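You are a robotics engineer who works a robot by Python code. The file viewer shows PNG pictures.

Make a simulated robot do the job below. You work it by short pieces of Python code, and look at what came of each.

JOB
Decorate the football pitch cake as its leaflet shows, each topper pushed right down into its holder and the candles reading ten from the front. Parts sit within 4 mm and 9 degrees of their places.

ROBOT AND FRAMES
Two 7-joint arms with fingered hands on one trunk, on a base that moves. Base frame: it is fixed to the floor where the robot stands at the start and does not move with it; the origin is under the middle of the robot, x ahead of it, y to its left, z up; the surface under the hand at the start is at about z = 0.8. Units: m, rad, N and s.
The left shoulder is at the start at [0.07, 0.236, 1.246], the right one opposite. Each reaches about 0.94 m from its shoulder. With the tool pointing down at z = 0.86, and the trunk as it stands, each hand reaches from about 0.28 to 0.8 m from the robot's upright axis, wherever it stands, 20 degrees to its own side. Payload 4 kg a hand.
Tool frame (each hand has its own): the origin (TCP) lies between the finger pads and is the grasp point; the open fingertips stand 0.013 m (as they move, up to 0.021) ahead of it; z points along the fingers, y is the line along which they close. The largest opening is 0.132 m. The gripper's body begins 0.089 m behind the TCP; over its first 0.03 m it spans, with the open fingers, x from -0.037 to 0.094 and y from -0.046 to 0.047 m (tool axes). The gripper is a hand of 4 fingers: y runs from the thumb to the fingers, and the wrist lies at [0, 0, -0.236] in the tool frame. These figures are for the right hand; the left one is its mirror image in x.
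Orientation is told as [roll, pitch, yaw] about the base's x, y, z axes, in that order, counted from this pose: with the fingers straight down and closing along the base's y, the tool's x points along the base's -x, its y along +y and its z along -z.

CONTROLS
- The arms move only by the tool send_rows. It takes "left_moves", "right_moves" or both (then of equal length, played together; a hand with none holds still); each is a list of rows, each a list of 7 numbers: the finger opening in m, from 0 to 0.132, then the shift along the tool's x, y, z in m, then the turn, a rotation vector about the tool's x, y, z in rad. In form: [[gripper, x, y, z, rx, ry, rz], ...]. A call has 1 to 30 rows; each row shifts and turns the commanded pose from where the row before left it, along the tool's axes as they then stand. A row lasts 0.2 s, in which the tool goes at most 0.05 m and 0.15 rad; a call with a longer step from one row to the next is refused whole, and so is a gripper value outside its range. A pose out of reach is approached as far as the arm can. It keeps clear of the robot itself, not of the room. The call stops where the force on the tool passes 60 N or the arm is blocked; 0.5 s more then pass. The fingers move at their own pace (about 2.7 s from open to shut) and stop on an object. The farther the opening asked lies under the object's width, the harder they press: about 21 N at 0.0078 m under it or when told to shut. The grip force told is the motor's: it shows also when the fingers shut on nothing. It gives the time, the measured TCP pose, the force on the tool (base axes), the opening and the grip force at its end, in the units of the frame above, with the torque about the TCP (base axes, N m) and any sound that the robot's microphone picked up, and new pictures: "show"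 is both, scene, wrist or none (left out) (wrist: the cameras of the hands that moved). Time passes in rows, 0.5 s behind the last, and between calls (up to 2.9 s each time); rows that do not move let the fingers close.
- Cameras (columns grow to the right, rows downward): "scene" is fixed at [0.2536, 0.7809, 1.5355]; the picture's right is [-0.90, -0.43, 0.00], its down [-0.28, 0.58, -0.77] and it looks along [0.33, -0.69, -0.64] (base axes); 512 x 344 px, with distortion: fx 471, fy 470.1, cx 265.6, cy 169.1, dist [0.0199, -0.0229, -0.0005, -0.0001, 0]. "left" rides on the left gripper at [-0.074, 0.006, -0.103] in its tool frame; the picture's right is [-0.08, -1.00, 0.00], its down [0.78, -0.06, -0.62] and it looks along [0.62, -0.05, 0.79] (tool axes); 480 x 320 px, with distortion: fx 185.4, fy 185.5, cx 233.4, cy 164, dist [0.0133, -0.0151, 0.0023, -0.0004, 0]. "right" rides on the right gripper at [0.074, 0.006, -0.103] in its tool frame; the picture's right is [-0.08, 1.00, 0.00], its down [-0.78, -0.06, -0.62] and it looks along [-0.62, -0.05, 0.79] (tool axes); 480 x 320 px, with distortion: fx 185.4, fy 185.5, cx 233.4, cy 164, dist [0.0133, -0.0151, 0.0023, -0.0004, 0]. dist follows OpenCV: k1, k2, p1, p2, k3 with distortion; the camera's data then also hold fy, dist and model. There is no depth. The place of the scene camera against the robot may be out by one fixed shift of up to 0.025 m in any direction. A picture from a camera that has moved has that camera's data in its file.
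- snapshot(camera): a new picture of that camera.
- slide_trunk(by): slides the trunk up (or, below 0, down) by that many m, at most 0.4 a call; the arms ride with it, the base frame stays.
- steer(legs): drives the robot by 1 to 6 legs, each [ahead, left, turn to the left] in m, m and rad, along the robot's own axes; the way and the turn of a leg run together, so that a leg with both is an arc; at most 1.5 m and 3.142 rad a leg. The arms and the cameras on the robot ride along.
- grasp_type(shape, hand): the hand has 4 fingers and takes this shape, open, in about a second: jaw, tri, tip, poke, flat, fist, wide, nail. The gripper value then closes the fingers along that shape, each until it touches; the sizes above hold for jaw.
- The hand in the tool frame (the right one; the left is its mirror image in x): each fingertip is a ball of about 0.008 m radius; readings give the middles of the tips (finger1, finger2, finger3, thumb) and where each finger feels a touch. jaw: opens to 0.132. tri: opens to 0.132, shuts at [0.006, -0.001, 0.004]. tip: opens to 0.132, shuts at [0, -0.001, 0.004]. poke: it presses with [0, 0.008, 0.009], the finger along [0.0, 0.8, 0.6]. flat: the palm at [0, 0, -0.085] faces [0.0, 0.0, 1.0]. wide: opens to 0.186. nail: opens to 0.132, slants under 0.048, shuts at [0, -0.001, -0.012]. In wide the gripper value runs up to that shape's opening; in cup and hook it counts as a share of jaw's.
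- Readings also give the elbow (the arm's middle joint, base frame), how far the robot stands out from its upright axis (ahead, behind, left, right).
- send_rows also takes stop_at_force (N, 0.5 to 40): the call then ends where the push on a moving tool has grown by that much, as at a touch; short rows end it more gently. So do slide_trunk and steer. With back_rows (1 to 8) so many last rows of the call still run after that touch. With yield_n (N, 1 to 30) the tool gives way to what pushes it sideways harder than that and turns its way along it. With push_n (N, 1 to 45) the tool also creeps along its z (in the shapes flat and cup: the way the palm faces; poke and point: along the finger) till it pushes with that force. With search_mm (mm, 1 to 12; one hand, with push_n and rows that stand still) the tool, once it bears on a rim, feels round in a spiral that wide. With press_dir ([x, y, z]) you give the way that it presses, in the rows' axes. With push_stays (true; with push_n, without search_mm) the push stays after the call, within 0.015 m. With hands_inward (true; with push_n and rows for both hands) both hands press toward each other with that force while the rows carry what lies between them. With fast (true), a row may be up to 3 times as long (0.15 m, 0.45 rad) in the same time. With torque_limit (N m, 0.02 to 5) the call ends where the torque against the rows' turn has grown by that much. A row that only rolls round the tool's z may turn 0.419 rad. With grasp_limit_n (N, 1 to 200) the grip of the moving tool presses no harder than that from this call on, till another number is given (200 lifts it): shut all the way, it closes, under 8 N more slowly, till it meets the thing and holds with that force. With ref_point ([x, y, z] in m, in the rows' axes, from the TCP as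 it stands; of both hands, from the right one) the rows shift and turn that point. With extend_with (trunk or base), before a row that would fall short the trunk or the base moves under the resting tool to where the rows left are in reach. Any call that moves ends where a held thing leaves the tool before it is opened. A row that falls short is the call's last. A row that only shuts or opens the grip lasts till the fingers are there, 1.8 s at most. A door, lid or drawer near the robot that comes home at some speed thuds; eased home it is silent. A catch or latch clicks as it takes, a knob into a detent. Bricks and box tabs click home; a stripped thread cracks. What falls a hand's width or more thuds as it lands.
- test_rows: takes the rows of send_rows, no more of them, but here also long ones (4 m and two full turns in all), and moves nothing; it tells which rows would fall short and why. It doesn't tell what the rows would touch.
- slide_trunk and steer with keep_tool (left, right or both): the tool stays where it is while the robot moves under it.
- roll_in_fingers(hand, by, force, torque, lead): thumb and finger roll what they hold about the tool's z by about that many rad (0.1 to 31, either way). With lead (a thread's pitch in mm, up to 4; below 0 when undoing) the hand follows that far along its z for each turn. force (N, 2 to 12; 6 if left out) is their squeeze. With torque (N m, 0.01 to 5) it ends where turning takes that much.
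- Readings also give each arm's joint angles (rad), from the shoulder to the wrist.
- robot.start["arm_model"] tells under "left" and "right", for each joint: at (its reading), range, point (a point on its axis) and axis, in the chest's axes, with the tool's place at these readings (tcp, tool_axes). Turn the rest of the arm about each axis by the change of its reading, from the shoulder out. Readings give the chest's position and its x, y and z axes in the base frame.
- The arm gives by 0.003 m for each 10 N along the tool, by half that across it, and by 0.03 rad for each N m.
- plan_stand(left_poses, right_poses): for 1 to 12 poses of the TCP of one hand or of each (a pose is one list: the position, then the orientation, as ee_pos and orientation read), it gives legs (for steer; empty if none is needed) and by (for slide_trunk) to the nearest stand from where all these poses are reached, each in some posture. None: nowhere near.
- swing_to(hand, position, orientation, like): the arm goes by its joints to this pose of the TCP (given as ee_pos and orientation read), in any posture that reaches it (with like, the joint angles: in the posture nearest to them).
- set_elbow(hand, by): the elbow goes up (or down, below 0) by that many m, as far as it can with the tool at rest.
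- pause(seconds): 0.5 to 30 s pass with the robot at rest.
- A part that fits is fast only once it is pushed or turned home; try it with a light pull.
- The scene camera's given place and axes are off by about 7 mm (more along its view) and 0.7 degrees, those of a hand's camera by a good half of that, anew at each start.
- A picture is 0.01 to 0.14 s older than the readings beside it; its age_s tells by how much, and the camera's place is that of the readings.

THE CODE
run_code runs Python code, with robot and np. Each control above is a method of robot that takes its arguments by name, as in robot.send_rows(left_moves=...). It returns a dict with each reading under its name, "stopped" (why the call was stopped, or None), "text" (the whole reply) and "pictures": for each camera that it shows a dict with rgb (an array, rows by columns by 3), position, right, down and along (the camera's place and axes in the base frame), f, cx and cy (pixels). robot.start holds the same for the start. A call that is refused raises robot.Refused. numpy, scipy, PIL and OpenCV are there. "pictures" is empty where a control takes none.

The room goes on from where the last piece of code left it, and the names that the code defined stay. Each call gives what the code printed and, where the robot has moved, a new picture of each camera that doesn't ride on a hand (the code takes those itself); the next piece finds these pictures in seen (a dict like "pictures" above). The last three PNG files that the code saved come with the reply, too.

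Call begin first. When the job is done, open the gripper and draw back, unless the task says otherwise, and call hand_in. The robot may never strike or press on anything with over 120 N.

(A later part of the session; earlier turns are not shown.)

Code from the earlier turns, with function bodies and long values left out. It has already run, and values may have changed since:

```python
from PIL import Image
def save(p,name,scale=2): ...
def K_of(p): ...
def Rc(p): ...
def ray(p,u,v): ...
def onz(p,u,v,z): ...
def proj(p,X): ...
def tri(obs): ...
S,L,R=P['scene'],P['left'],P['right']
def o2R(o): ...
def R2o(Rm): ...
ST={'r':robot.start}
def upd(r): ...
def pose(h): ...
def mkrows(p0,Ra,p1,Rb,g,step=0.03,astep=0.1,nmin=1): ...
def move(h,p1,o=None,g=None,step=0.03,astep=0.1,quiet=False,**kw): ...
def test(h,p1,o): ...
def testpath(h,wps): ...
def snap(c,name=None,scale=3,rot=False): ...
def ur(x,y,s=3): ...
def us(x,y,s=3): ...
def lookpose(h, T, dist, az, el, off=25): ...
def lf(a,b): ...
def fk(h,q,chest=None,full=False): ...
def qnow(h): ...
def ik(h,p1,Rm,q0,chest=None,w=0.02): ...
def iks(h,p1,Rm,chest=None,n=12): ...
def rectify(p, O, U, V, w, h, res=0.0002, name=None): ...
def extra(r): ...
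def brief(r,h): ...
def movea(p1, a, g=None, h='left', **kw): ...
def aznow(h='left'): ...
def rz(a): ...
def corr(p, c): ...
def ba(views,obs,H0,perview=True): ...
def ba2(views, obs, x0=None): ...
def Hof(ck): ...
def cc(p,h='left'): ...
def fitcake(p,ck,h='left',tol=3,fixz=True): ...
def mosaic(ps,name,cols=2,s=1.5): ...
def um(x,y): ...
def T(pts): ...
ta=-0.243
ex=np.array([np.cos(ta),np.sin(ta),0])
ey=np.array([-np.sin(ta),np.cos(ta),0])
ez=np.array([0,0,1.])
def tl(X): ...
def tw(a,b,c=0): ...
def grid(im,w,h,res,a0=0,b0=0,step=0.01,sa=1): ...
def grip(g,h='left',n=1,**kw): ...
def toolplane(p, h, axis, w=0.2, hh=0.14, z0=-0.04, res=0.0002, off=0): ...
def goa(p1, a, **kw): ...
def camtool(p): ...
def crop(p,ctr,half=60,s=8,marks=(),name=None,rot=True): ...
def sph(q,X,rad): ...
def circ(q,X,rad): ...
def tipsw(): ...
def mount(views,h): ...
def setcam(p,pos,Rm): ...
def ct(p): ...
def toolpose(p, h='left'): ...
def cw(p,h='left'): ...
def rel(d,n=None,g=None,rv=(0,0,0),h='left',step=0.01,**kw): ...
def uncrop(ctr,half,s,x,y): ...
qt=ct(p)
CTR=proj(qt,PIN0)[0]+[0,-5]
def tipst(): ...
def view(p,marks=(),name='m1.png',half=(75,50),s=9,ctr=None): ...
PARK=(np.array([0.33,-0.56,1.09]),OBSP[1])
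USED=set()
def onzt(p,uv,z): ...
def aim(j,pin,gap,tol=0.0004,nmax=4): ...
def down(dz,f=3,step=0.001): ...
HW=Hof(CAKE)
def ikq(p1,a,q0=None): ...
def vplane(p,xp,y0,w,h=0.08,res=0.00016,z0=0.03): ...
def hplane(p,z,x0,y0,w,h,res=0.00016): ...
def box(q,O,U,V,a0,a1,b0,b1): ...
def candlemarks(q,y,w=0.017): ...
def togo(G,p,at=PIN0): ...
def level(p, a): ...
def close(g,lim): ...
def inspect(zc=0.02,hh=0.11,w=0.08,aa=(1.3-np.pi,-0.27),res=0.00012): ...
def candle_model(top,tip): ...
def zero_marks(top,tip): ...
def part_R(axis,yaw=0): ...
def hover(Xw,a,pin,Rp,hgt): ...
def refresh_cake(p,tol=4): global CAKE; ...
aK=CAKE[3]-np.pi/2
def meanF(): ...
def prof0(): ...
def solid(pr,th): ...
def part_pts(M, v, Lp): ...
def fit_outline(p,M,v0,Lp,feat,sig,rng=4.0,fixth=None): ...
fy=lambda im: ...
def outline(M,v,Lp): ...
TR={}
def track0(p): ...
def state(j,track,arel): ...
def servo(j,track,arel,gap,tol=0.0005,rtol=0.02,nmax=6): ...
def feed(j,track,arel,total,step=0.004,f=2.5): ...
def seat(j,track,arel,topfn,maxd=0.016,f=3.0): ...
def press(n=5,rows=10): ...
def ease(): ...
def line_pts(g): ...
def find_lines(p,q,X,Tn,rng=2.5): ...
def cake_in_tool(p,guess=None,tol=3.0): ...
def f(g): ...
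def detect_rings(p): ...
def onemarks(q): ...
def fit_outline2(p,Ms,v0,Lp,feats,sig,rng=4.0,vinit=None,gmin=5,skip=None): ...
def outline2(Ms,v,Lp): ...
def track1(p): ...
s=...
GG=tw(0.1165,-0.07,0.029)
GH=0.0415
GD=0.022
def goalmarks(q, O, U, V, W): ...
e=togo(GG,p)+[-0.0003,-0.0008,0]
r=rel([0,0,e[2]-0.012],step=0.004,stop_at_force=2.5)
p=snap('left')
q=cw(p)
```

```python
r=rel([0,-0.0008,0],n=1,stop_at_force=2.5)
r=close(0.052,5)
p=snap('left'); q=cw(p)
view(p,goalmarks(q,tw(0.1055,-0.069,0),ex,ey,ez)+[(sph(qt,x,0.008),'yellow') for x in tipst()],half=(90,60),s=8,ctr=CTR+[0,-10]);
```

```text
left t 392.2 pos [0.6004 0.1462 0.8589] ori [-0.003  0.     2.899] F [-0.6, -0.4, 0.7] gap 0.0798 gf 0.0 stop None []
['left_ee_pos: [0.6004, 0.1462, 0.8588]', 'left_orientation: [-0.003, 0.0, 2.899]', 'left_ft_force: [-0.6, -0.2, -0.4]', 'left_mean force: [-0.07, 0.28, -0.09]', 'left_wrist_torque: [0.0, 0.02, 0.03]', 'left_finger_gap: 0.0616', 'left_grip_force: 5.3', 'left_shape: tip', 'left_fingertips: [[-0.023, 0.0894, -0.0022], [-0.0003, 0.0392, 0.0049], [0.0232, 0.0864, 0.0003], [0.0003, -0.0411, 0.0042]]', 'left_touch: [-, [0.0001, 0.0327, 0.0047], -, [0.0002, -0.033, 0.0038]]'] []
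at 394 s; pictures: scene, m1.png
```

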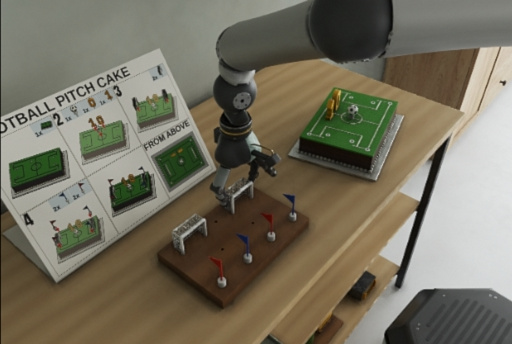

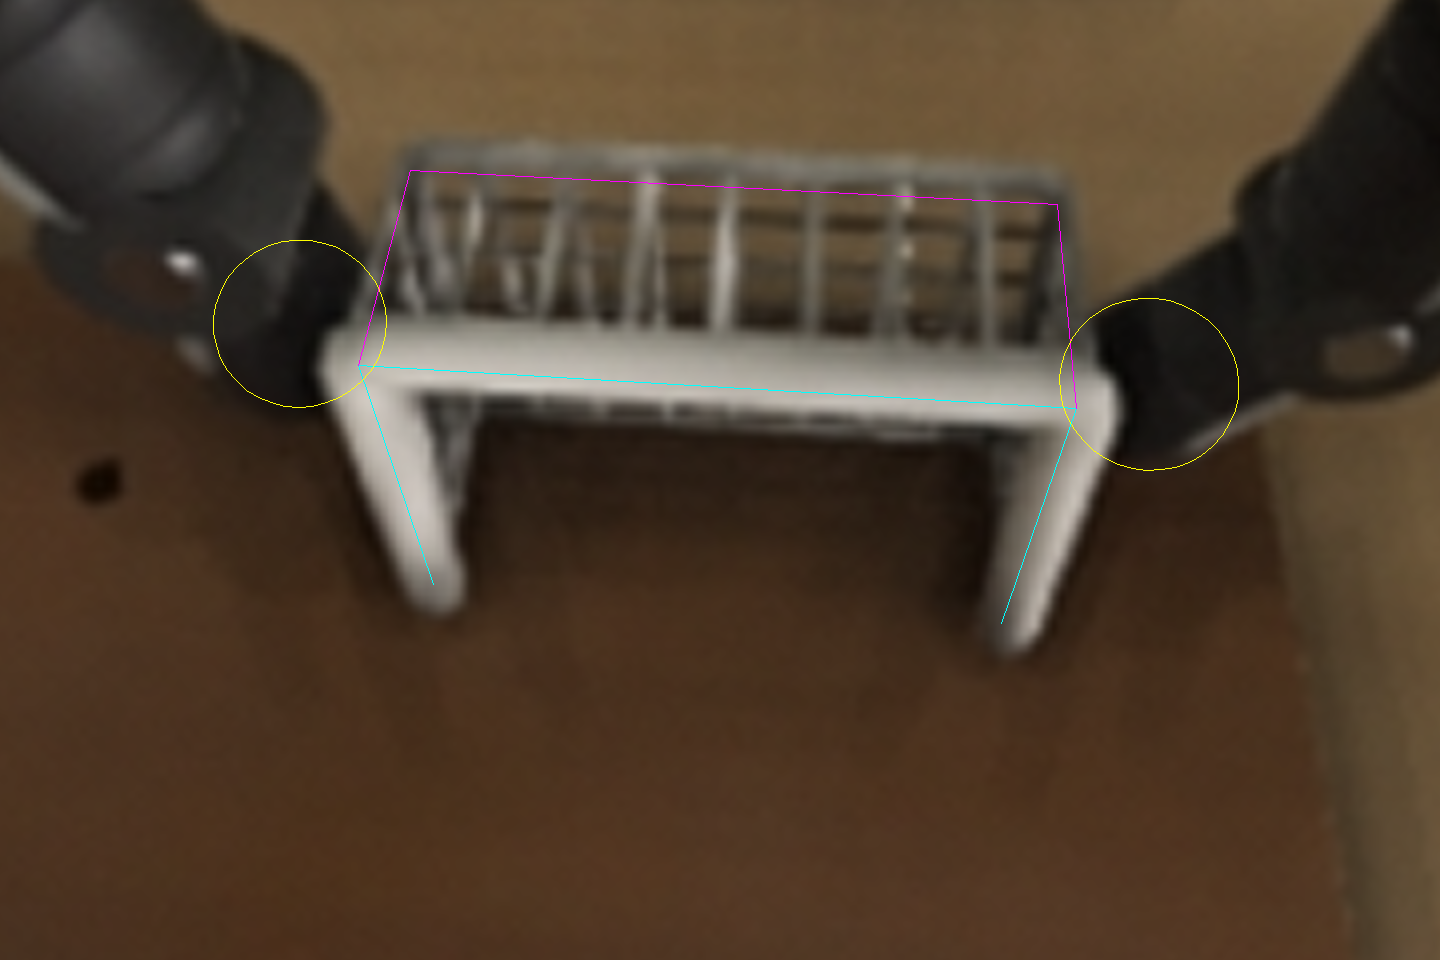

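```python
r=close(0.052,10)
pc1=snap('left'); zpick=toolpose(pc1)[0][2]
r=rel([0,0,-0.009],n=5)
r=rel([0,0,-0.025],n=5)
pc2=snap('left'); view(pc2,[],'m2.png',(70,55),9,CTR+[0,-10])
r=rel([0,0,-0.09],step=0.02)
INS=inspect(0.02,0.09,0.1,aa=(-0.27,1.3-np.pi),res=0.00014)
```

```text
['left_ee_pos: [0.6004, 0.1462, 0.8588]', 'left_orientation: [-0.003, 0.0, 2.899]', 'left_ft_force: [0.5, -0.4, 0.0]', 'left_mean force: [-0.19, -0.13, -0.36]', 'left_wrist_torque: [0.05, 0.0, 0.01]', 'left_finger_gap: 0.0606', 'left_grip_force: 10.1', 'left_shape: tip', 'left_fingertips: [[-0.0232, 0.084, 0.0023], [0.0005, 0.0381, 0.0049], [0.0227, 0.0858, 0.0011], [0.0, -0.0406, 0.0028]]', 'left_touch: [-, [0.0, 0.0331, 0.0051], -, [0.0004, -0.0324, 0.0026]]'] []
left t 397.1 pos [0.602  0.1461 0.8685] ori [-0.004  0.001  2.899] F [0.2, 1.2, 0.6] gap 0.0606 gf 9.9 stop None []
left t 398.4 pos [0.6012 0.1442 0.8928] ori [-0.004  0.001  2.899] F [0.2, 0.1, -0.1] gap 0.0606 gf 10.4 stop None []
left t 399.8 pos [0.6016 0.1441 0.9834] ori [-0.004  0.001  2.899] F [0.0, -0.6, 0.6] gap 0.0606 gf 10.3 stop None []
at 411 s; pictures: scene, m2.png, m1.png
```

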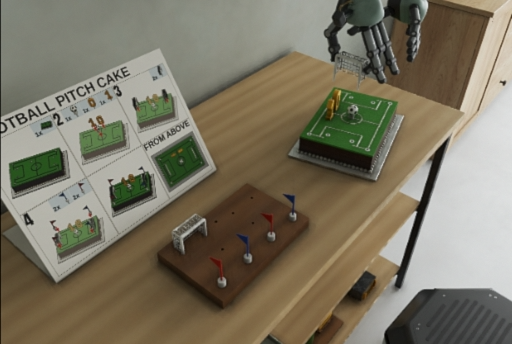

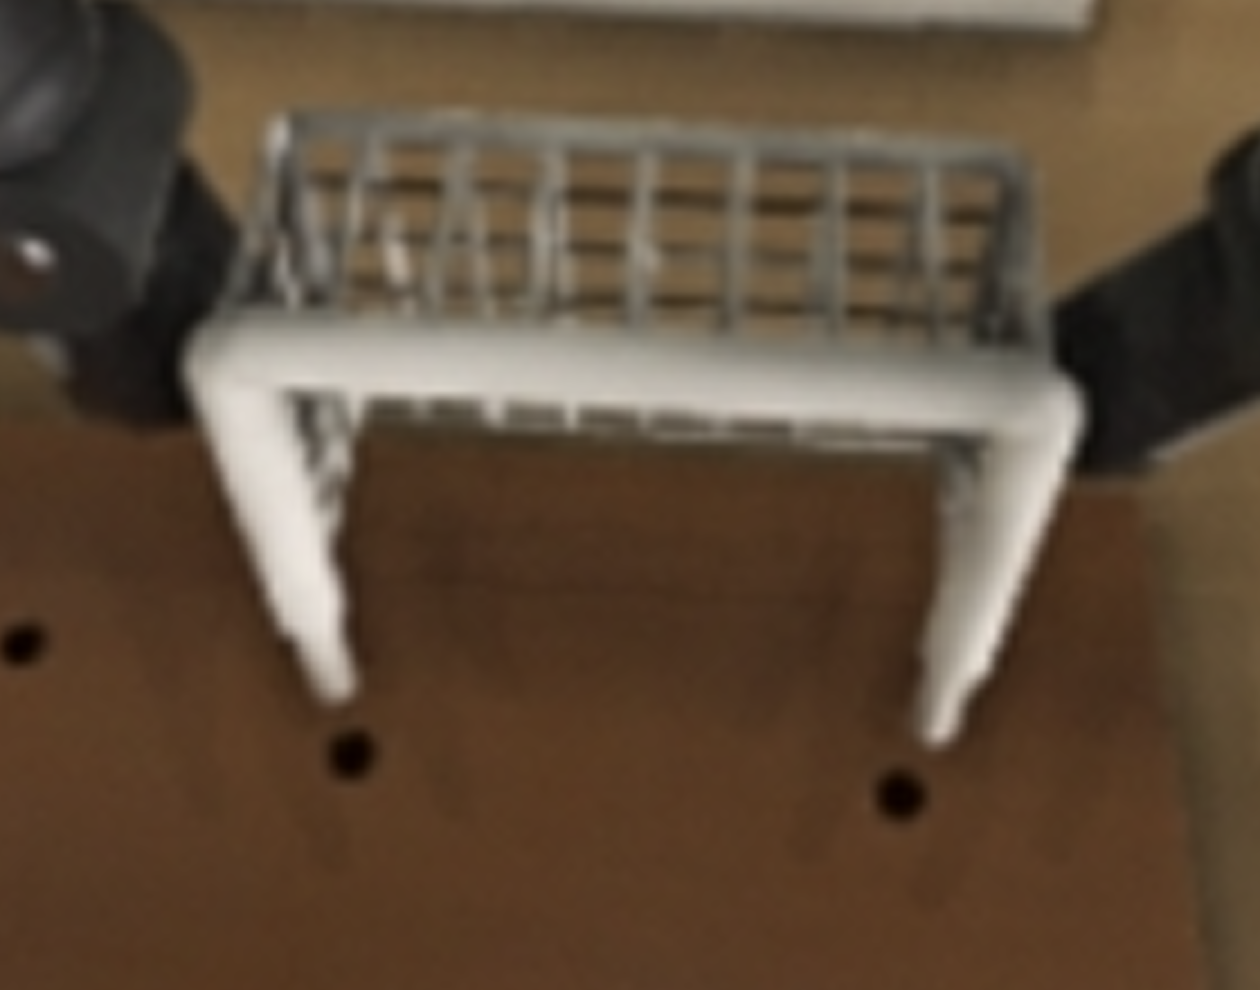

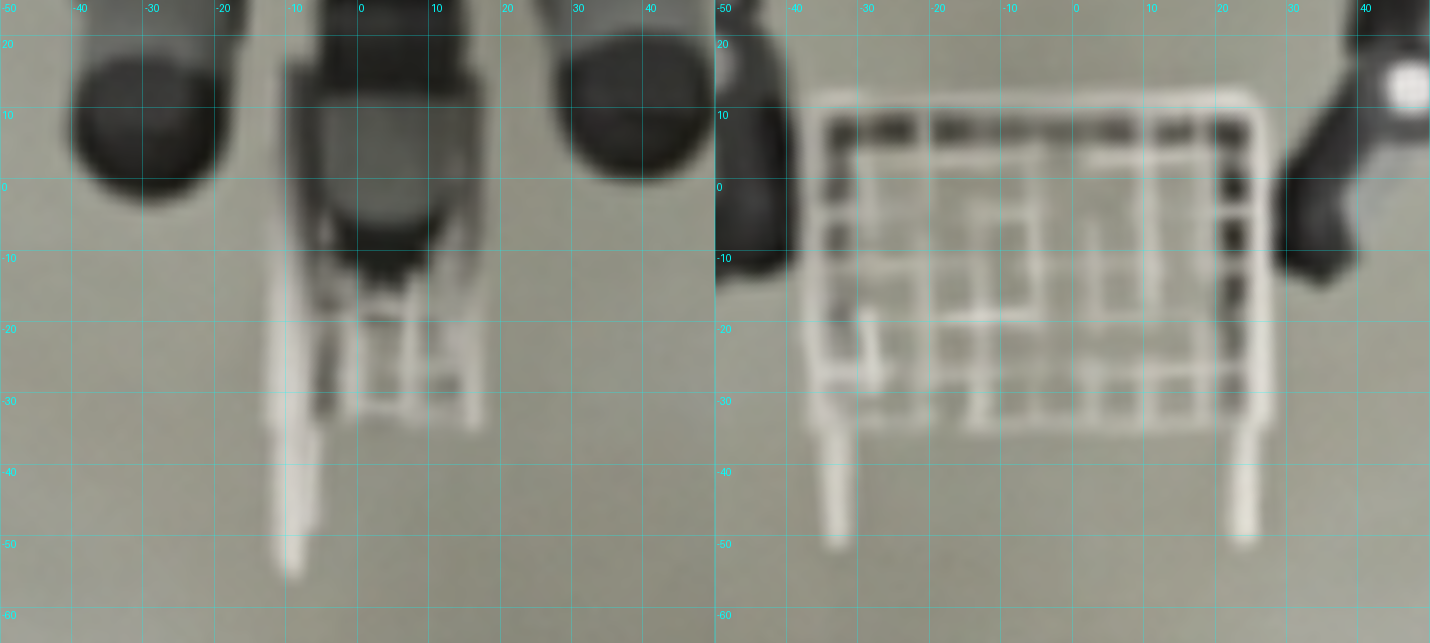

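```python
def cyl(c0,c1,r,n=12,round0=False,round1=False):
    c0=np.array(c0,float);c1=np.array(c1,float);d=(c1-c0)/np.linalg.norm(c1-c0); a=np.cross(d,[1,0.01,0.02]);a/=np.linalg.norm(a);b=np.cross(d,a)
    t=np.linspace(0,2*np.pi,n,endpoint=False); ring=np.outer(np.cos(t),a)+np.outer(np.sin(t),b); o=[c0+r*ring,c1+r*ring]
    for fl,c,s in[(round0,c0,-1),(round1,c1,1)]:
        if fl:
            for ph in(0.5,1.0,1.45): o.append(c+r*(ring*np.cos(ph)+s*d*np.sin(ph)))
    return np.vstack(o)
LPG=0.0605
MG=[cyl([0,s*0.03,0],[0,s*0.03,0.0425],0.0033,round0=True) for s in(-1,1)]+[cyl([0,s*0.03,0.0425],[0,s*0.03,LPG-0.002],0.002,round1=True) for s in(-1,1)]+[cyl([0,-0.03,0],[0,0.03,0],0.0033)]
fw=lambda im: 0.5*im[...,0]+0.5*im[...,2]
VG=np.array([-0.0115,-0.0005,-0.008,-0.0115,-0.0005,0]); SIGG=np.array([0.002,0.003,0.001,0.003,0.004,0.04])
def trackg(p):
    v,E,e,b=fit_outline2(p,MG,VG,LPG,[fw]*5,SIGG,rng=2.5,gmin=12); TR['raw']=v.copy(); X,tip,Rp=part_pts(MG[0],v,LPG); TR['v']=v; TR['marks']=outline2(MG,v,LPG); TR['q']=(len(E),round(e,2),round(b,2))
    return tip,Rp
for x in [pc2,INS[0][2],INS[1][2]]:
    tip,Rp=trackg(x); print(TR['raw']*1000,tip,TR['q'])
for xy in [(351,755),(901,795)]:
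    uv=uncrop(CTR+[0,-10],(70,55),9,*xy); t,Rt=toolpose(pc2); Xh=onz(cw(pc2),*uv,0.8237); print('hole',tl(Xh),Rt.T@(Xh-t))
move('right',*PARK,quiet=True)
r=goa([0.47,-0.28,1.03],aK)
r=hover(HW[[5,6]].mean(0),aK,tip,Rp,0.04); print(qnow('left'))
p,s=state([5,6],trackg,-np.pi/2); print(TR['raw']*1000,TR['q'])
view(p,TR['marks'],'m1.png',(70,55),9,CTR+[0,-15]);
```

```text
[-11.3724  -0.0738  -9.9815 -12.4459   0.5405  -2.9012] [-0.0124  0.0005  0.0505] (237, np.float64(0.68), np.float64(-0.19))
[-11.0566  -0.0408 -10.1028 -11.9883   0.3684  -0.5   ] [-0.012   0.0004  0.0504] (251, np.float64(0.64), np.float64(0.08))
[-11.0832   0.0068  -9.7265 -12.0283   0.3332  -1.5436] [-0.012   0.0003  0.0508] (233, np.float64(0.64), np.float64(0.18))
hole [ 0.1055 -0.0398 -0.0008] [-0.0121 -0.0307  0.0691]
hole [ 0.1054 -0.1004 -0.0008] [-0.0121  0.0299  0.0688]
left t 418.6 pos [ 0.4657 -0.3302  0.9466] ori [-0.009  0.01   1.572] F [-0.5, -0.3, 0.9] gap 0.0605 gf 10.2 stop None []
[ 1.834  0.042 -2.126  1.463 -1.044  0.302  0.199]
holes [5, 6, 9, 10] lines 76 rms 0.14 dv [-0.6  0.4 -0.8]  tip [-11.8   0.2  50.9] height 38.7 lateral [ 1.05 -2.73] rot err [-0.001 -0.001 -0.005]
[-10.9632  -0.2902  -9.6    -11.7503   0.2233   1.8357] (172, np.float64(0.54), np.float64(0.22))
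at 419 s; pictures: scene, m1.png
```

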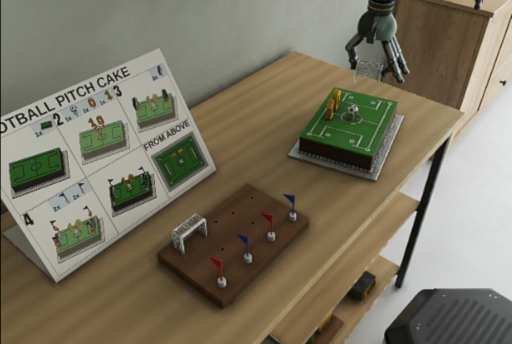

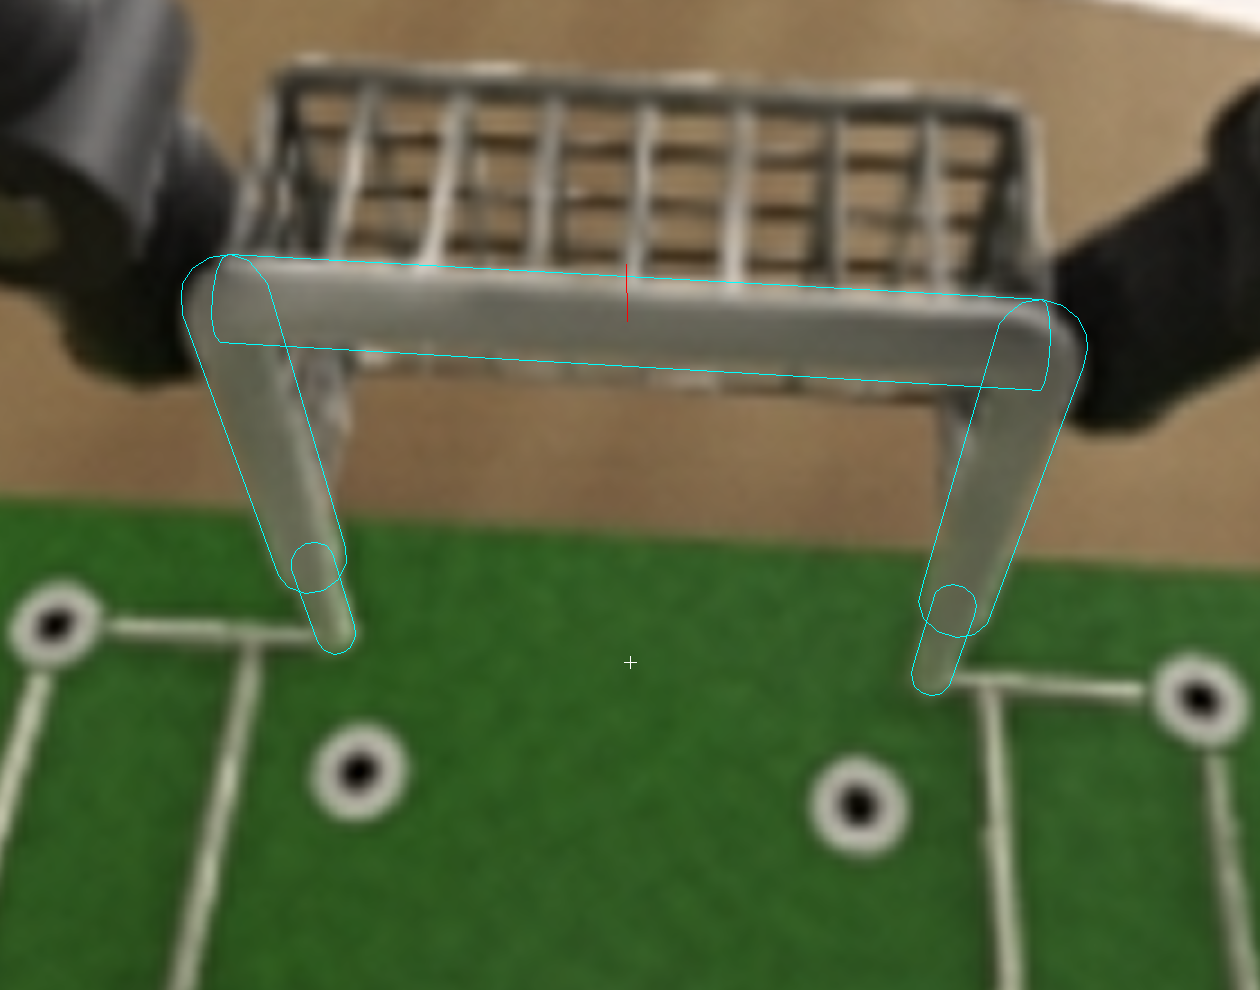

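```python
VG=np.array([-0.0110,-0.0001,-0.0093,-0.0117,0.0003,0]); SIGG=np.array([0.0007,0.001,0.0003,0.001,0.002,0.02])
J=[5,6]
p,ok=servo(J,trackg,-np.pi/2,0.012,rtol=0.012); print(ok)
p,ok=servo(J,trackg,-np.pi/2,0.004,rtol=0.014); print(ok)
im0=view(p,TR['marks'],None,(50,30),12,CTR+[0,-25])
if ok: p=feed(J,trackg,-np.pi/2,0.012)
Image.fromarray(np.vstack([im0,view(p,[],None,(50,30),12,CTR+[0,-25])])).save('m1.png')
```

```text
holes [5, 6, 9, 10] lines 76 rms 0.14 dv [-0.6  0.4 -0.8]  tip [-11.8   0.2  51. ] height 38.6 lateral [ 1.05 -2.74] rot err [-0.001  0.    -0.004]
holes [6, 9, 10] lines 74 rms 0.12 dv [-0.3 -0.3 -0.5]  tip [-12.3   0.3  51.5] height 11.5 lateral [0.89 2.68] rot err [ 0.002  0.014 -0.01 ]
holes [5, 6, 9, 10] lines 72 rms 0.16 dv [ 0.5  0.2 -0.5]  tip [-12.3   0.3  51.4] height 10.8 lateral [ 0.41 -0.02] rot err [ 0.003 -0.004  0.01 ]
True
holes [5, 9, 10] lines 72 rms 0.15 dv [ 0.5  0.2 -0.5]  tip [-12.4   0.3  51.5] height 10.7 lateral [0.5  0.06] rot err [ 0.004 -0.003  0.01 ]
holes [9, 10] lines 70 rms 0.13 dv [ 0.1  0.3 -0.4]  tip [-11.9   0.2  51.5] height 4.9 lateral [-0.51 -0.48] rot err [ 0.001 -0.007  0.009]
holes [9, 10] lines 71 rms 0.14 dv [ 0.8  0.3 -0.1]  tip [-11.8   0.2  51.4] height 4.1 lateral [-1.   -0.29] rot err [ 0.    -0.011  0.01 ]
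holes [9, 10] lines 72 rms 0.12 dv [-0.5  0.7 -0.9]  tip [-11.7   0.3  51.3] height 4.1 lateral [ 0.11 -0.61] rot err [ 0.006  0.    -0.007]
holes [9, 10] lines 73 rms 0.14 dv [-0.4  0.8 -0.7]  tip [-11.7   0.2  51.4] height 4.5 lateral [-0.2   0.09] rot err [ 0.004 -0.    -0.005]
True
holes [9, 10] lines 71 rms 0.14 dv [-0.4  0.8 -0.7]  tip [-11.7   0.2  51.4] height 4.5 lateral [-0.23  0.09] rot err [ 0.003 -0.001 -0.005]
  z 0.9087 F [-0.1   0.07 -0.64] gap 0.0605  []
holes [9, 10] lines 73 rms 0.15 dv [ 0.6  1.2 -0.4]  tip [-11.2   0.1  52.1] height -0.5 lateral [-0.69  0.11] rot err [ 0.001 -0.006 -0.003]
  z 0.9034 F [-0.09  0.12 -0.04] gap 0.0605  []
holes [9, 10] lines 73 rms 0.16 dv [ 0.4  0.6 -0.6]  tip [-13.4  -0.   52.3] height -4.9 lateral [2.6  0.95] rot err [-0.004  0.038 -0.001]
  z 0.9012 F [ 0.23  0.5  -0.13] gap 0.0605  []
holes [9, 10] lines 72 rms 0.17 dv [ 0.3  0.8 -1. ]  tip [-13.9   0.2  51.5] height -7.6 lateral [ 1.25 -0.26] rot err [ 0.002  0.048 -0.01 ]
at 429 s; pictures: scene, m1.png
```

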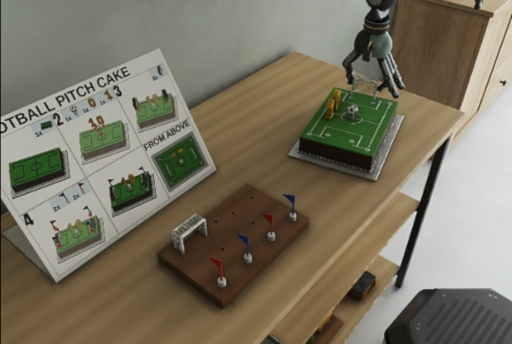

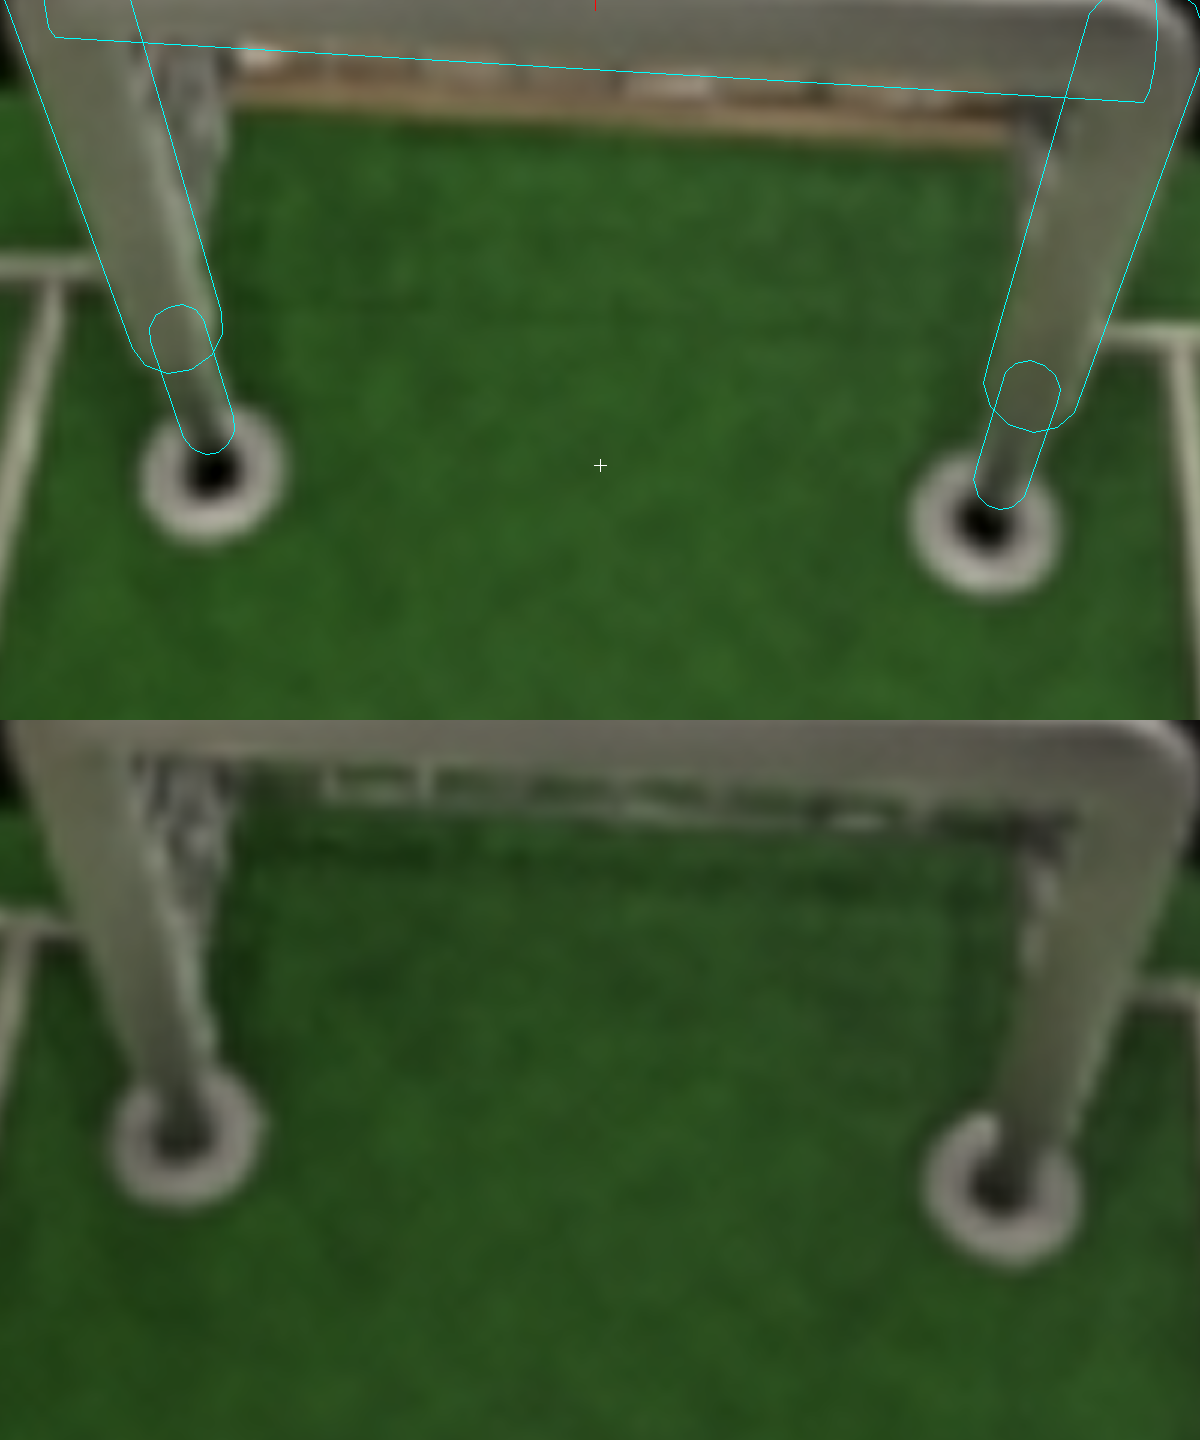

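```python
def fixed(v,Lp,Ms):
    def tr(p):
        X,tip,Rp=part_pts(Ms[0],v,Lp); TR['v']=np.array(v); TR['marks']=outline2(Ms,v,Lp); return tip,Rp
    return tr
trf=fixed(VG,LPG,MG)
p=seat(J,trf,-np.pi/2,lambda:TR['v'][:3])
p,s=state(J,trf,-np.pi/2)
view(p,TR['marks'],'m1.png',(70,55),9,CTR+[0,-15]);
```

```text
holes [9, 10] lines 72 rms 0.17 dv [ 0.3  0.8 -1. ]  tip [-11.7   0.3  51.2] height -7.2 lateral [-0.95 -0.39] rot err [-0.001 -0.005 -0.002]
    top off [-0.65 -0.47]
  z 0.8979 F [ 0.42 -0.11 -0.19] gap 0.0605  []
holes [9, 10] lines 72 rms 0.16 dv [ 0.8  0.4 -1.1]  tip [-11.7   0.3  51.2] height -10.5 lateral [-0.85 -0.2 ] rot err [-0.002 -0.005 -0.002]
    top off [-0.54 -0.32]
  z 0.8939 F [-0.19 -0.18  0.26] gap 0.0605  []
holes [9, 10] lines 72 rms 0.17 dv [ 0.6  0.5 -0.6]  tip [-11.7   0.3  51.2] height -13.9 lateral [-0.75 -0.11] rot err [-0.001 -0.005 -0.003]
    top off [-0.46 -0.16]
  z 0.8909 F [ 0.04 -0.16  0.03] gap 0.0605  []
holes [9, 10] lines 71 rms 0.19 dv [ 0.3  0.3 -0.4]  tip [-11.7   0.3  51.2] height -16.4 lateral [-0.56  0.43] rot err [-0.001 -0.004 -0.002]
    top off [-0.3   0.35]
  z 0.8883 F [0.02 0.33 0.27] gap 0.0605 STOP []
holes [9, 10] lines 66 rms 0.17 dv [ 1.   0.4 -0.2]  tip [-11.7   0.3  51.2] height -18.6 lateral [-1.14  1.05] rot err [-0.    -0.004 -0.003]
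    top off [-0.88  1.04]
holes [9, 10] lines 65 rms 0.17 dv [ 1.   0.4 -0.3]  tip [-11.7   0.3  51.2] height -18.6 lateral [-1.14  1.04] rot err [ 0.    -0.005 -0.003]
at 436 s; pictures: scene, m1.png
```

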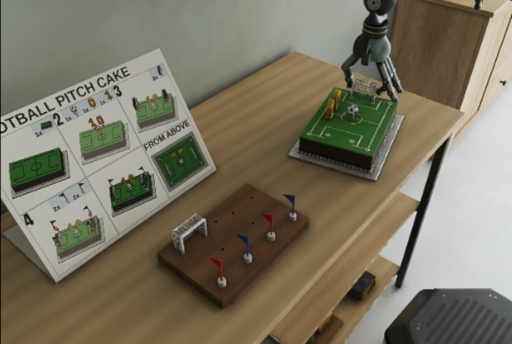

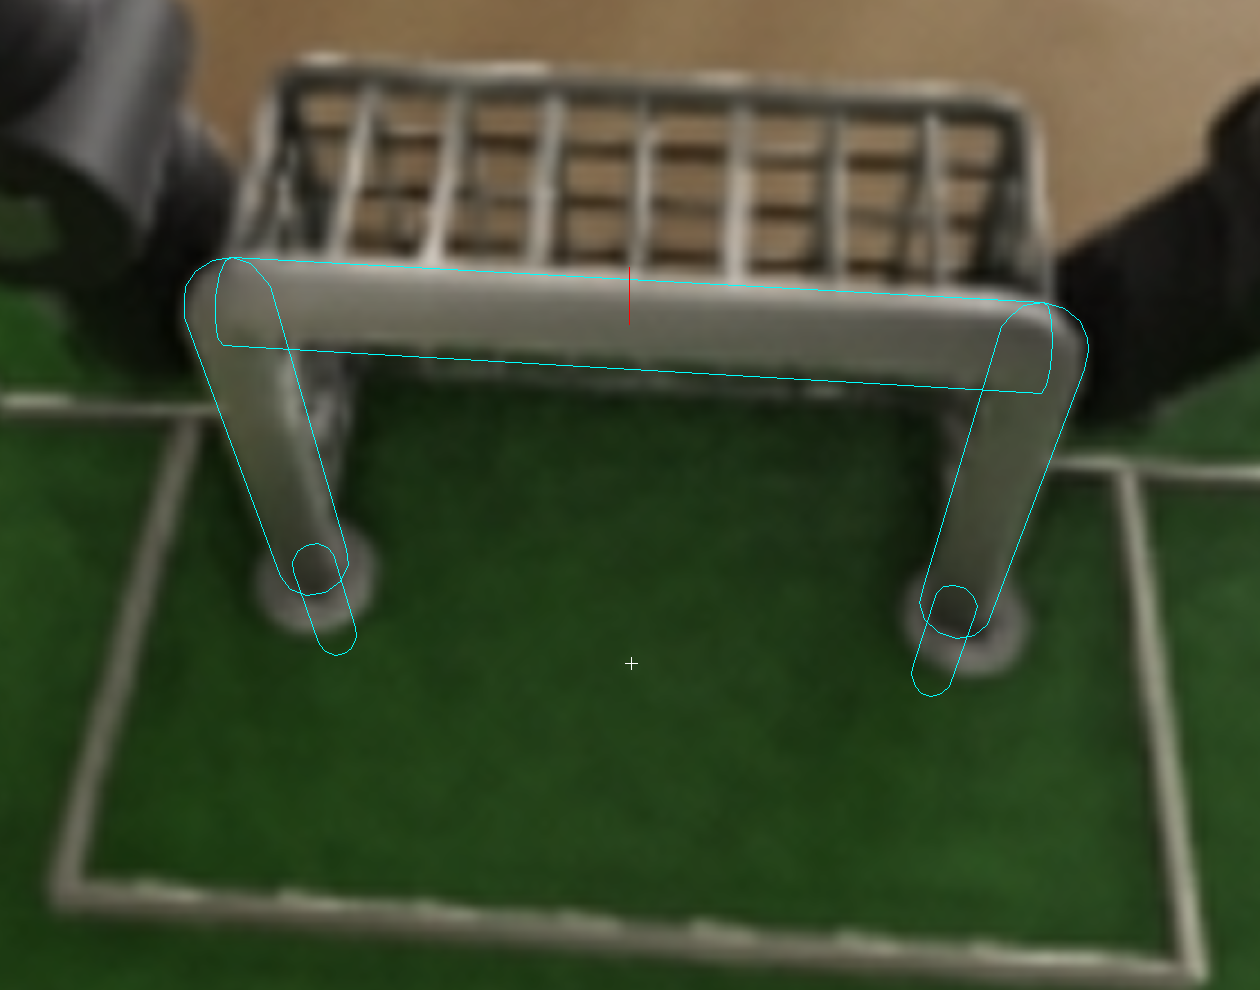

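```python
press(5); p,s=state(J,trf,-np.pi/2); ease()
r=grip(0.08,n=3); brief(r,'left')
r=rel([0,0,-0.06],step=0.01)
USED.update(J)
p=snap('left','left.png',2,True)
r=rel([0,0,-0.06],step=0.02)
print('cabinet foot',onz(S,*us(1295,478),0.0),onz(S,*us(1345,465),0.0),onz(S,*us(1536,190),0.0))
print(ST['r']['right_elbow'],ST['r']['stands out'])
c=np.array(ST['r']['chest position']);Cx=np.array(ST['r']['chest axes']).T
for sh in [0.07,0.1]:
    ch=(c-Cx[:,1]*sh,Cx)
    for P_,a in [([0.468,-0.117,0.89],np.pi/2),(tw(0.1165,0.07,0.034),ta),(tw(0,0.105,0.012),ta-np.pi/2),([0.54,-0.336,0.87],0),([0.396,-0.112,0.87],-np.pi)]:
        q,e,mg,el=ik('left',np.array(P_),o2R([0,0,a+np.pi]),np.array([1.7,0.6,-2.0,1.6,-1.2,0.1,min(1.3+a,2.9)]),ch); print(sh,np.round(q,2),round(e,4),round(mg,2))
```

```text
press: dz -0.9 [0.33, -0.01, 4.06] 0.0605 []
holes [9, 10] lines 66 rms 0.16 dv [0.3 0.6 0.6]  tip [-11.7   0.3  51.2] height -19.4 lateral [-1.27  0.53] rot err [-0.001 -0.005 -0.002]
ease [ 0.02 -0.13  3.03]
ease [-0.71  0.34  3.18]
ease [-0.44  0.2   0.82]
left t 442.9 pos [ 0.4687 -0.332   0.8893] ori [-0.007  0.016  1.57 ] F [-0.7, -1.1, 0.0] gap 0.0795 gf 0.0 stop None []
left t 444.6 pos [ 0.4703 -0.3318  0.9481] ori [-0.007  0.016  1.57 ] F [0.1, 0.0, 0.0] gap 0.0796 gf 0.0 stop None []
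left t 445.6 pos [ 0.4669 -0.3299  1.0078] ori [-0.007  0.016  1.57 ] F [0.3, 0.3, -0.3] gap 0.0796 gf 0.0 stop None []
cabinet foot [ 0.3026 -1.3222  0.    ] [ 0.2306 -1.397   0.    ] [ 0.0031 -2.6449  0.    ]
[-0.0469, -0.7339, 1.3253] [0.626, 0.288, 0.306, 0.633]
0.07 [ 1.6   0.85 -1.95  1.86 -1.22 -0.08  2.9 ] 0.0 0.1
0.07 [ 1.41  0.88 -2.28  0.45 -1.02  0.67 -0.11] 0.0 0.29
0.07 [ 1.2   1.33 -1.7   0.92 -1.11  0.22 -1.83] 0.0 0.35
0.07 [ 1.56  0.14 -2.04  1.07 -1.14  0.21  1.32] 0.0 0.32
0.07 [ 1.59  0.88 -2.04  2.08 -1.16 -0.2  -1.65] 0.0 0.31
0.1 [ 1.6   0.92 -1.95  1.85 -1.22 -0.08  2.82] 0.0 0.18
0.1 [ 1.31  0.8  -2.57  0.24 -0.76  1.01  0.09] 0.0004 0.0
0.1 [ 1.25  1.24 -1.84  0.7  -1.09  0.36 -1.91] 0.0 0.37
0.1 [ 1.57  0.21 -2.04  1.12 -1.14  0.2   1.29] 0.0 0.33
0.1 [ 1.57  0.97 -2.01  2.07 -1.17 -0.21 -1.75] 0.0 0.29
at 446 s; pictures: scene, left.png
```

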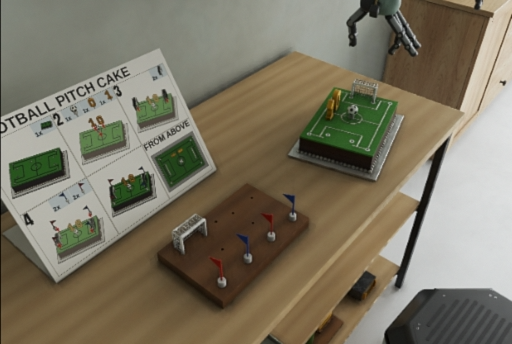

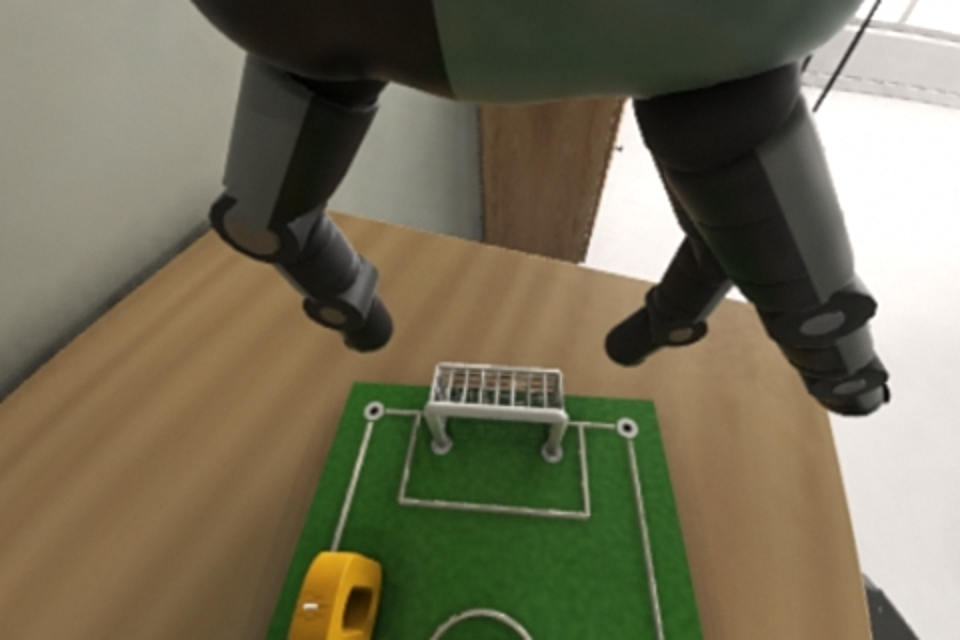

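```python
GG=tw(0.1165,0.0707,0.029)
r=goa([0.52,0.0,1.02],-0.8); r=goa(GG+[0,0,0.1],ta);  r=goa(GG+[0,0,0.05],ta); brief(r,'left'); print(qnow('left'))
p=snap('left'); q=cw(p); GH=0.0425; GD=0.0235
im0=view(p,goalmarks(q,tw(0.1055,0.0707,0),ex,ey,ez),None,(70,35),9,CTR+[0,-25])
e=togo(GG,p); print(e)
r=rel([e[0],e[1],0.012])
r=rel([0,0,e[2]-0.012],step=0.004,stop_at_force=2.5)
p=snap('left'); q=cw(p); print(togo(GG,p))
v,E,e_,b=fit_outline2(p,[MG[0],MG[1],MG[4]],VG,LPG,[fw]*3,np.array([0.002,0.003,0.001,0.002,0.003,0.04]),rng=3,gmin=12); print(v*1000,e_)
Image.fromarray(np.vstack([im0,view(p,outline2([MG[0],MG[1],MG[4]],v,LPG),None,(70,40),9,CTR+[0,0])])).save('m1.png')
```

```text
left t 452.9 pos [0.6329 0.2843 0.9033] ori [ 0.002 -0.011  2.902] F [-0.7, -0.6, -0.7] gap 0.0796 gf 0.0 stop None []
[ 1.689  1.117 -2.145  1.04  -1.192  0.279  0.056]
[0.0022 0.003  0.0454]
left t 453.7 pos [0.6332 0.2812 0.8907] ori [ 0.003 -0.01   2.902] F [0.6, -0.6, 0.3] gap 0.0796 gf 0.1 stop None []
left t 456.0 pos [0.6339 0.2795 0.8588] ori [ 0.002 -0.01   2.901] F [0.1, -0.2, 0.0] gap 0.0796 gf 0.0 stop None []
[-0.0012 -0.002   0.0002]
[-14.7319  -0.1743 -15.6034 -13.5179  -0.2522   8.3153] 0.3933155193356223
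at 456 s; pictures: scene, m1.png
```

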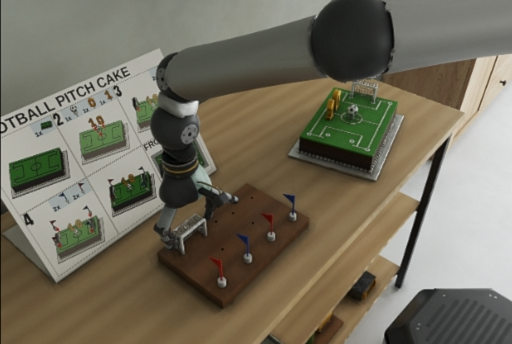

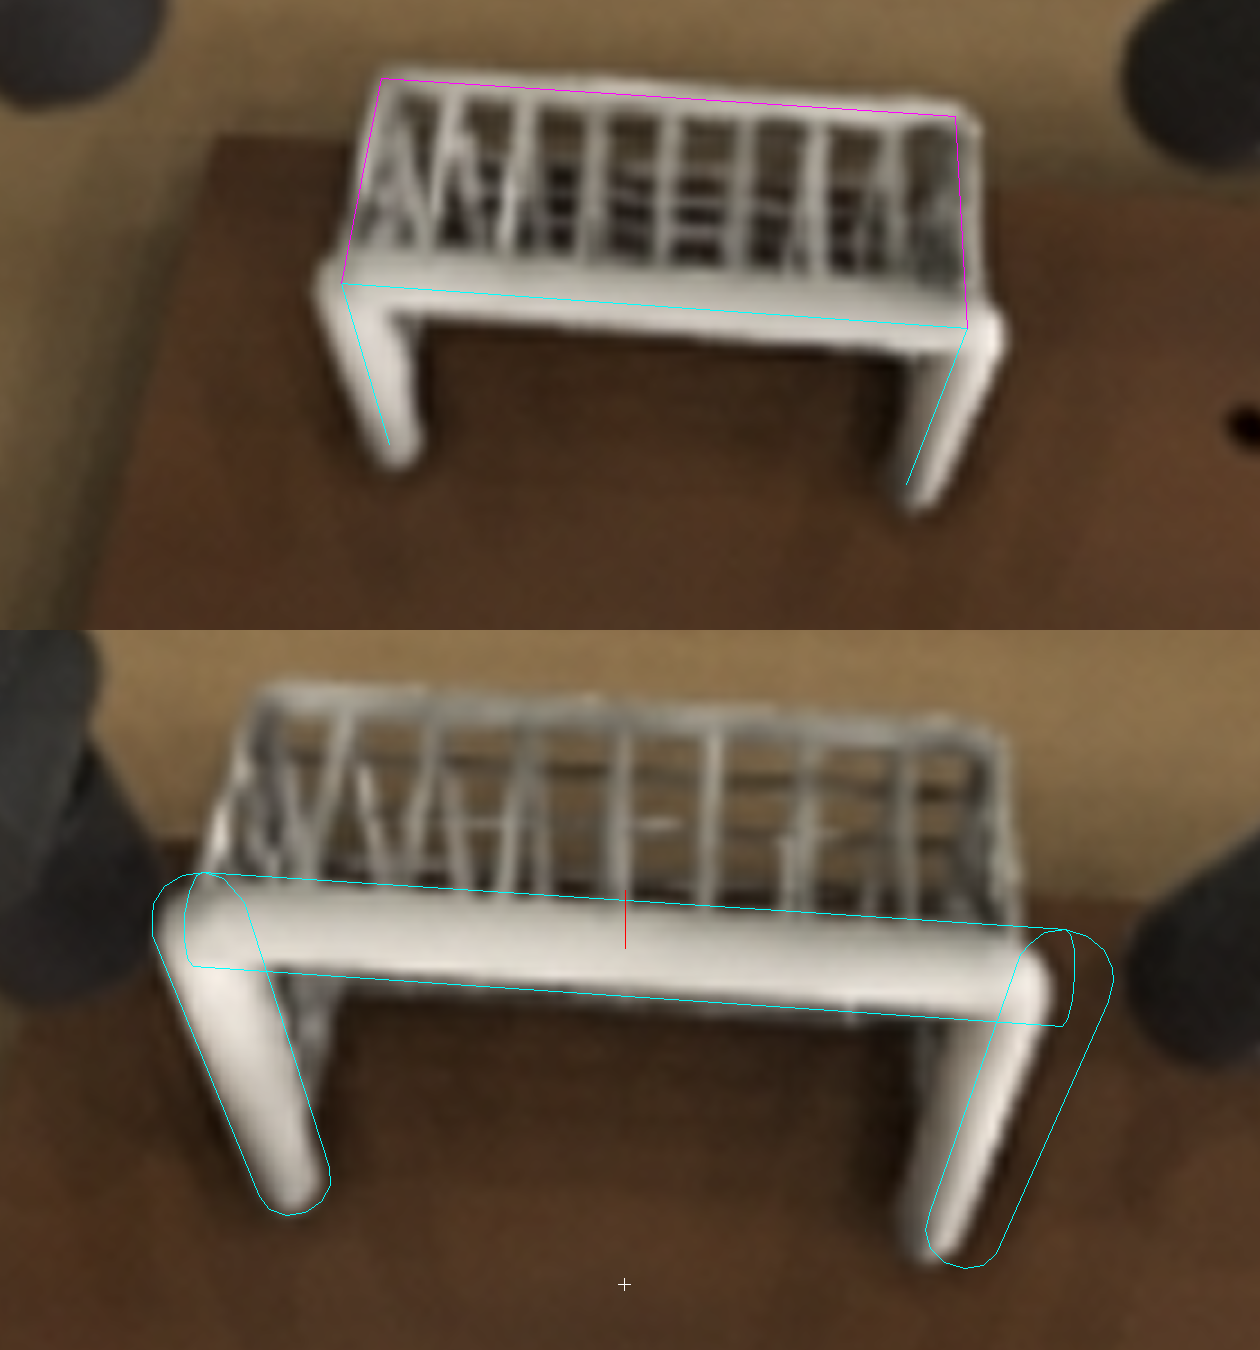

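```python
r=rel([0,-0.0016,0],n=2,stop_at_force=2.5)
r=close(0.052,5); r=close(0.052,10)
pc1=snap('left'); zpick=toolpose(pc1)[0][2]
r=rel([0,0,-0.009],n=5)
r=rel([0,0,-0.025],n=5)
pc2=snap('left')
SIGG=np.array([0.002,0.003,0.001,0.003,0.004,0.04])
tip,Rp=trackg(pc2); print(TR['raw']*1000,tip,TR['q'])
view(pc2,TR['marks'],'m2.png',(70,55),9,CTR+[0,-10])
r=rel([0,0,-0.12],step=0.02)
```

```text
left t 456.6 pos [0.6326 0.2822 0.8578] ori [ 0.001 -0.01   2.903] F [-0.5, 0.3, -0.5] gap 0.0796 gf 0.0 stop None []
['left_ee_pos: [0.6326, 0.282, 0.8578]', 'left_orientation: [0.0, -0.008, 2.901]', 'left_ft_force: [-0.4, 0.2, -0.1]', 'left_mean force: [-0.12, -0.09, 0.16]', 'left_wrist_torque: [0.0, -0.02, 0.01]', 'left_finger_gap: 0.0617', 'left_grip_force: 4.9', 'left_shape: tip', 'left_fingertips: [[-0.0221, 0.0842, 0.0001], [-0.0001, 0.0378, 0.0057], [0.0229, 0.0915, -0.003], [0.0002, -0.0411, 0.0022]]', 'left_touch: [-, [0.0003, 0.0323, 0.005], -, [0.0, -0.0339, 0.0027]]'] []
['left_ee_pos: [0.6326, 0.282, 0.8578]', 'left_orientation: [0.002, -0.009, 2.901]', 'left_ft_force: [-0.6, -0.3, 0.9]', 'left_mean force: [-0.19, 0.12, 0.04]', 'left_wrist_torque: [0.0, 0.0, -0.03]', 'left_finger_gap: 0.0603', 'left_grip_force: 9.9', 'left_shape: tip', 'left_fingertips: [[-0.023, 0.078, 0.0051], [-0.0001, 0.0378, 0.0057], [0.0228, 0.0841, 0.0004], [0.0001, -0.0414, 0.0042]]', 'left_touch: [-, [0.0001, 0.0321, 0.0056], -, [0.0003, -0.0344, 0.0038]]'] []
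left t 461.5 pos [0.6351 0.2816 0.8658] ori [ 0.003 -0.009  2.901] F [0.2, 0.0, -0.5] gap 0.0751 gf 9.9 stop None []
left t 463.0 pos [0.636  0.2812 0.8901] ori [ 0.002 -0.009  2.901] F [0.5, 0.3, -0.6] gap 0.0751 gf 10.0 stop None []
[-10.1231  -0.8406 -10.1385 -10.6464  -0.9444  10.5589] [-0.0106 -0.0009  0.0504] (246, np.float64(0.58), np.float64(-0.36))
left t 464.5 pos [0.6353 0.2817 1.0106] ori [ 0.002 -0.007  2.901] F [-0.5, -0.6, -0.7] gap 0.0751 gf 9.9 stop None []
at 465 s; pictures: scene, m2.png
```

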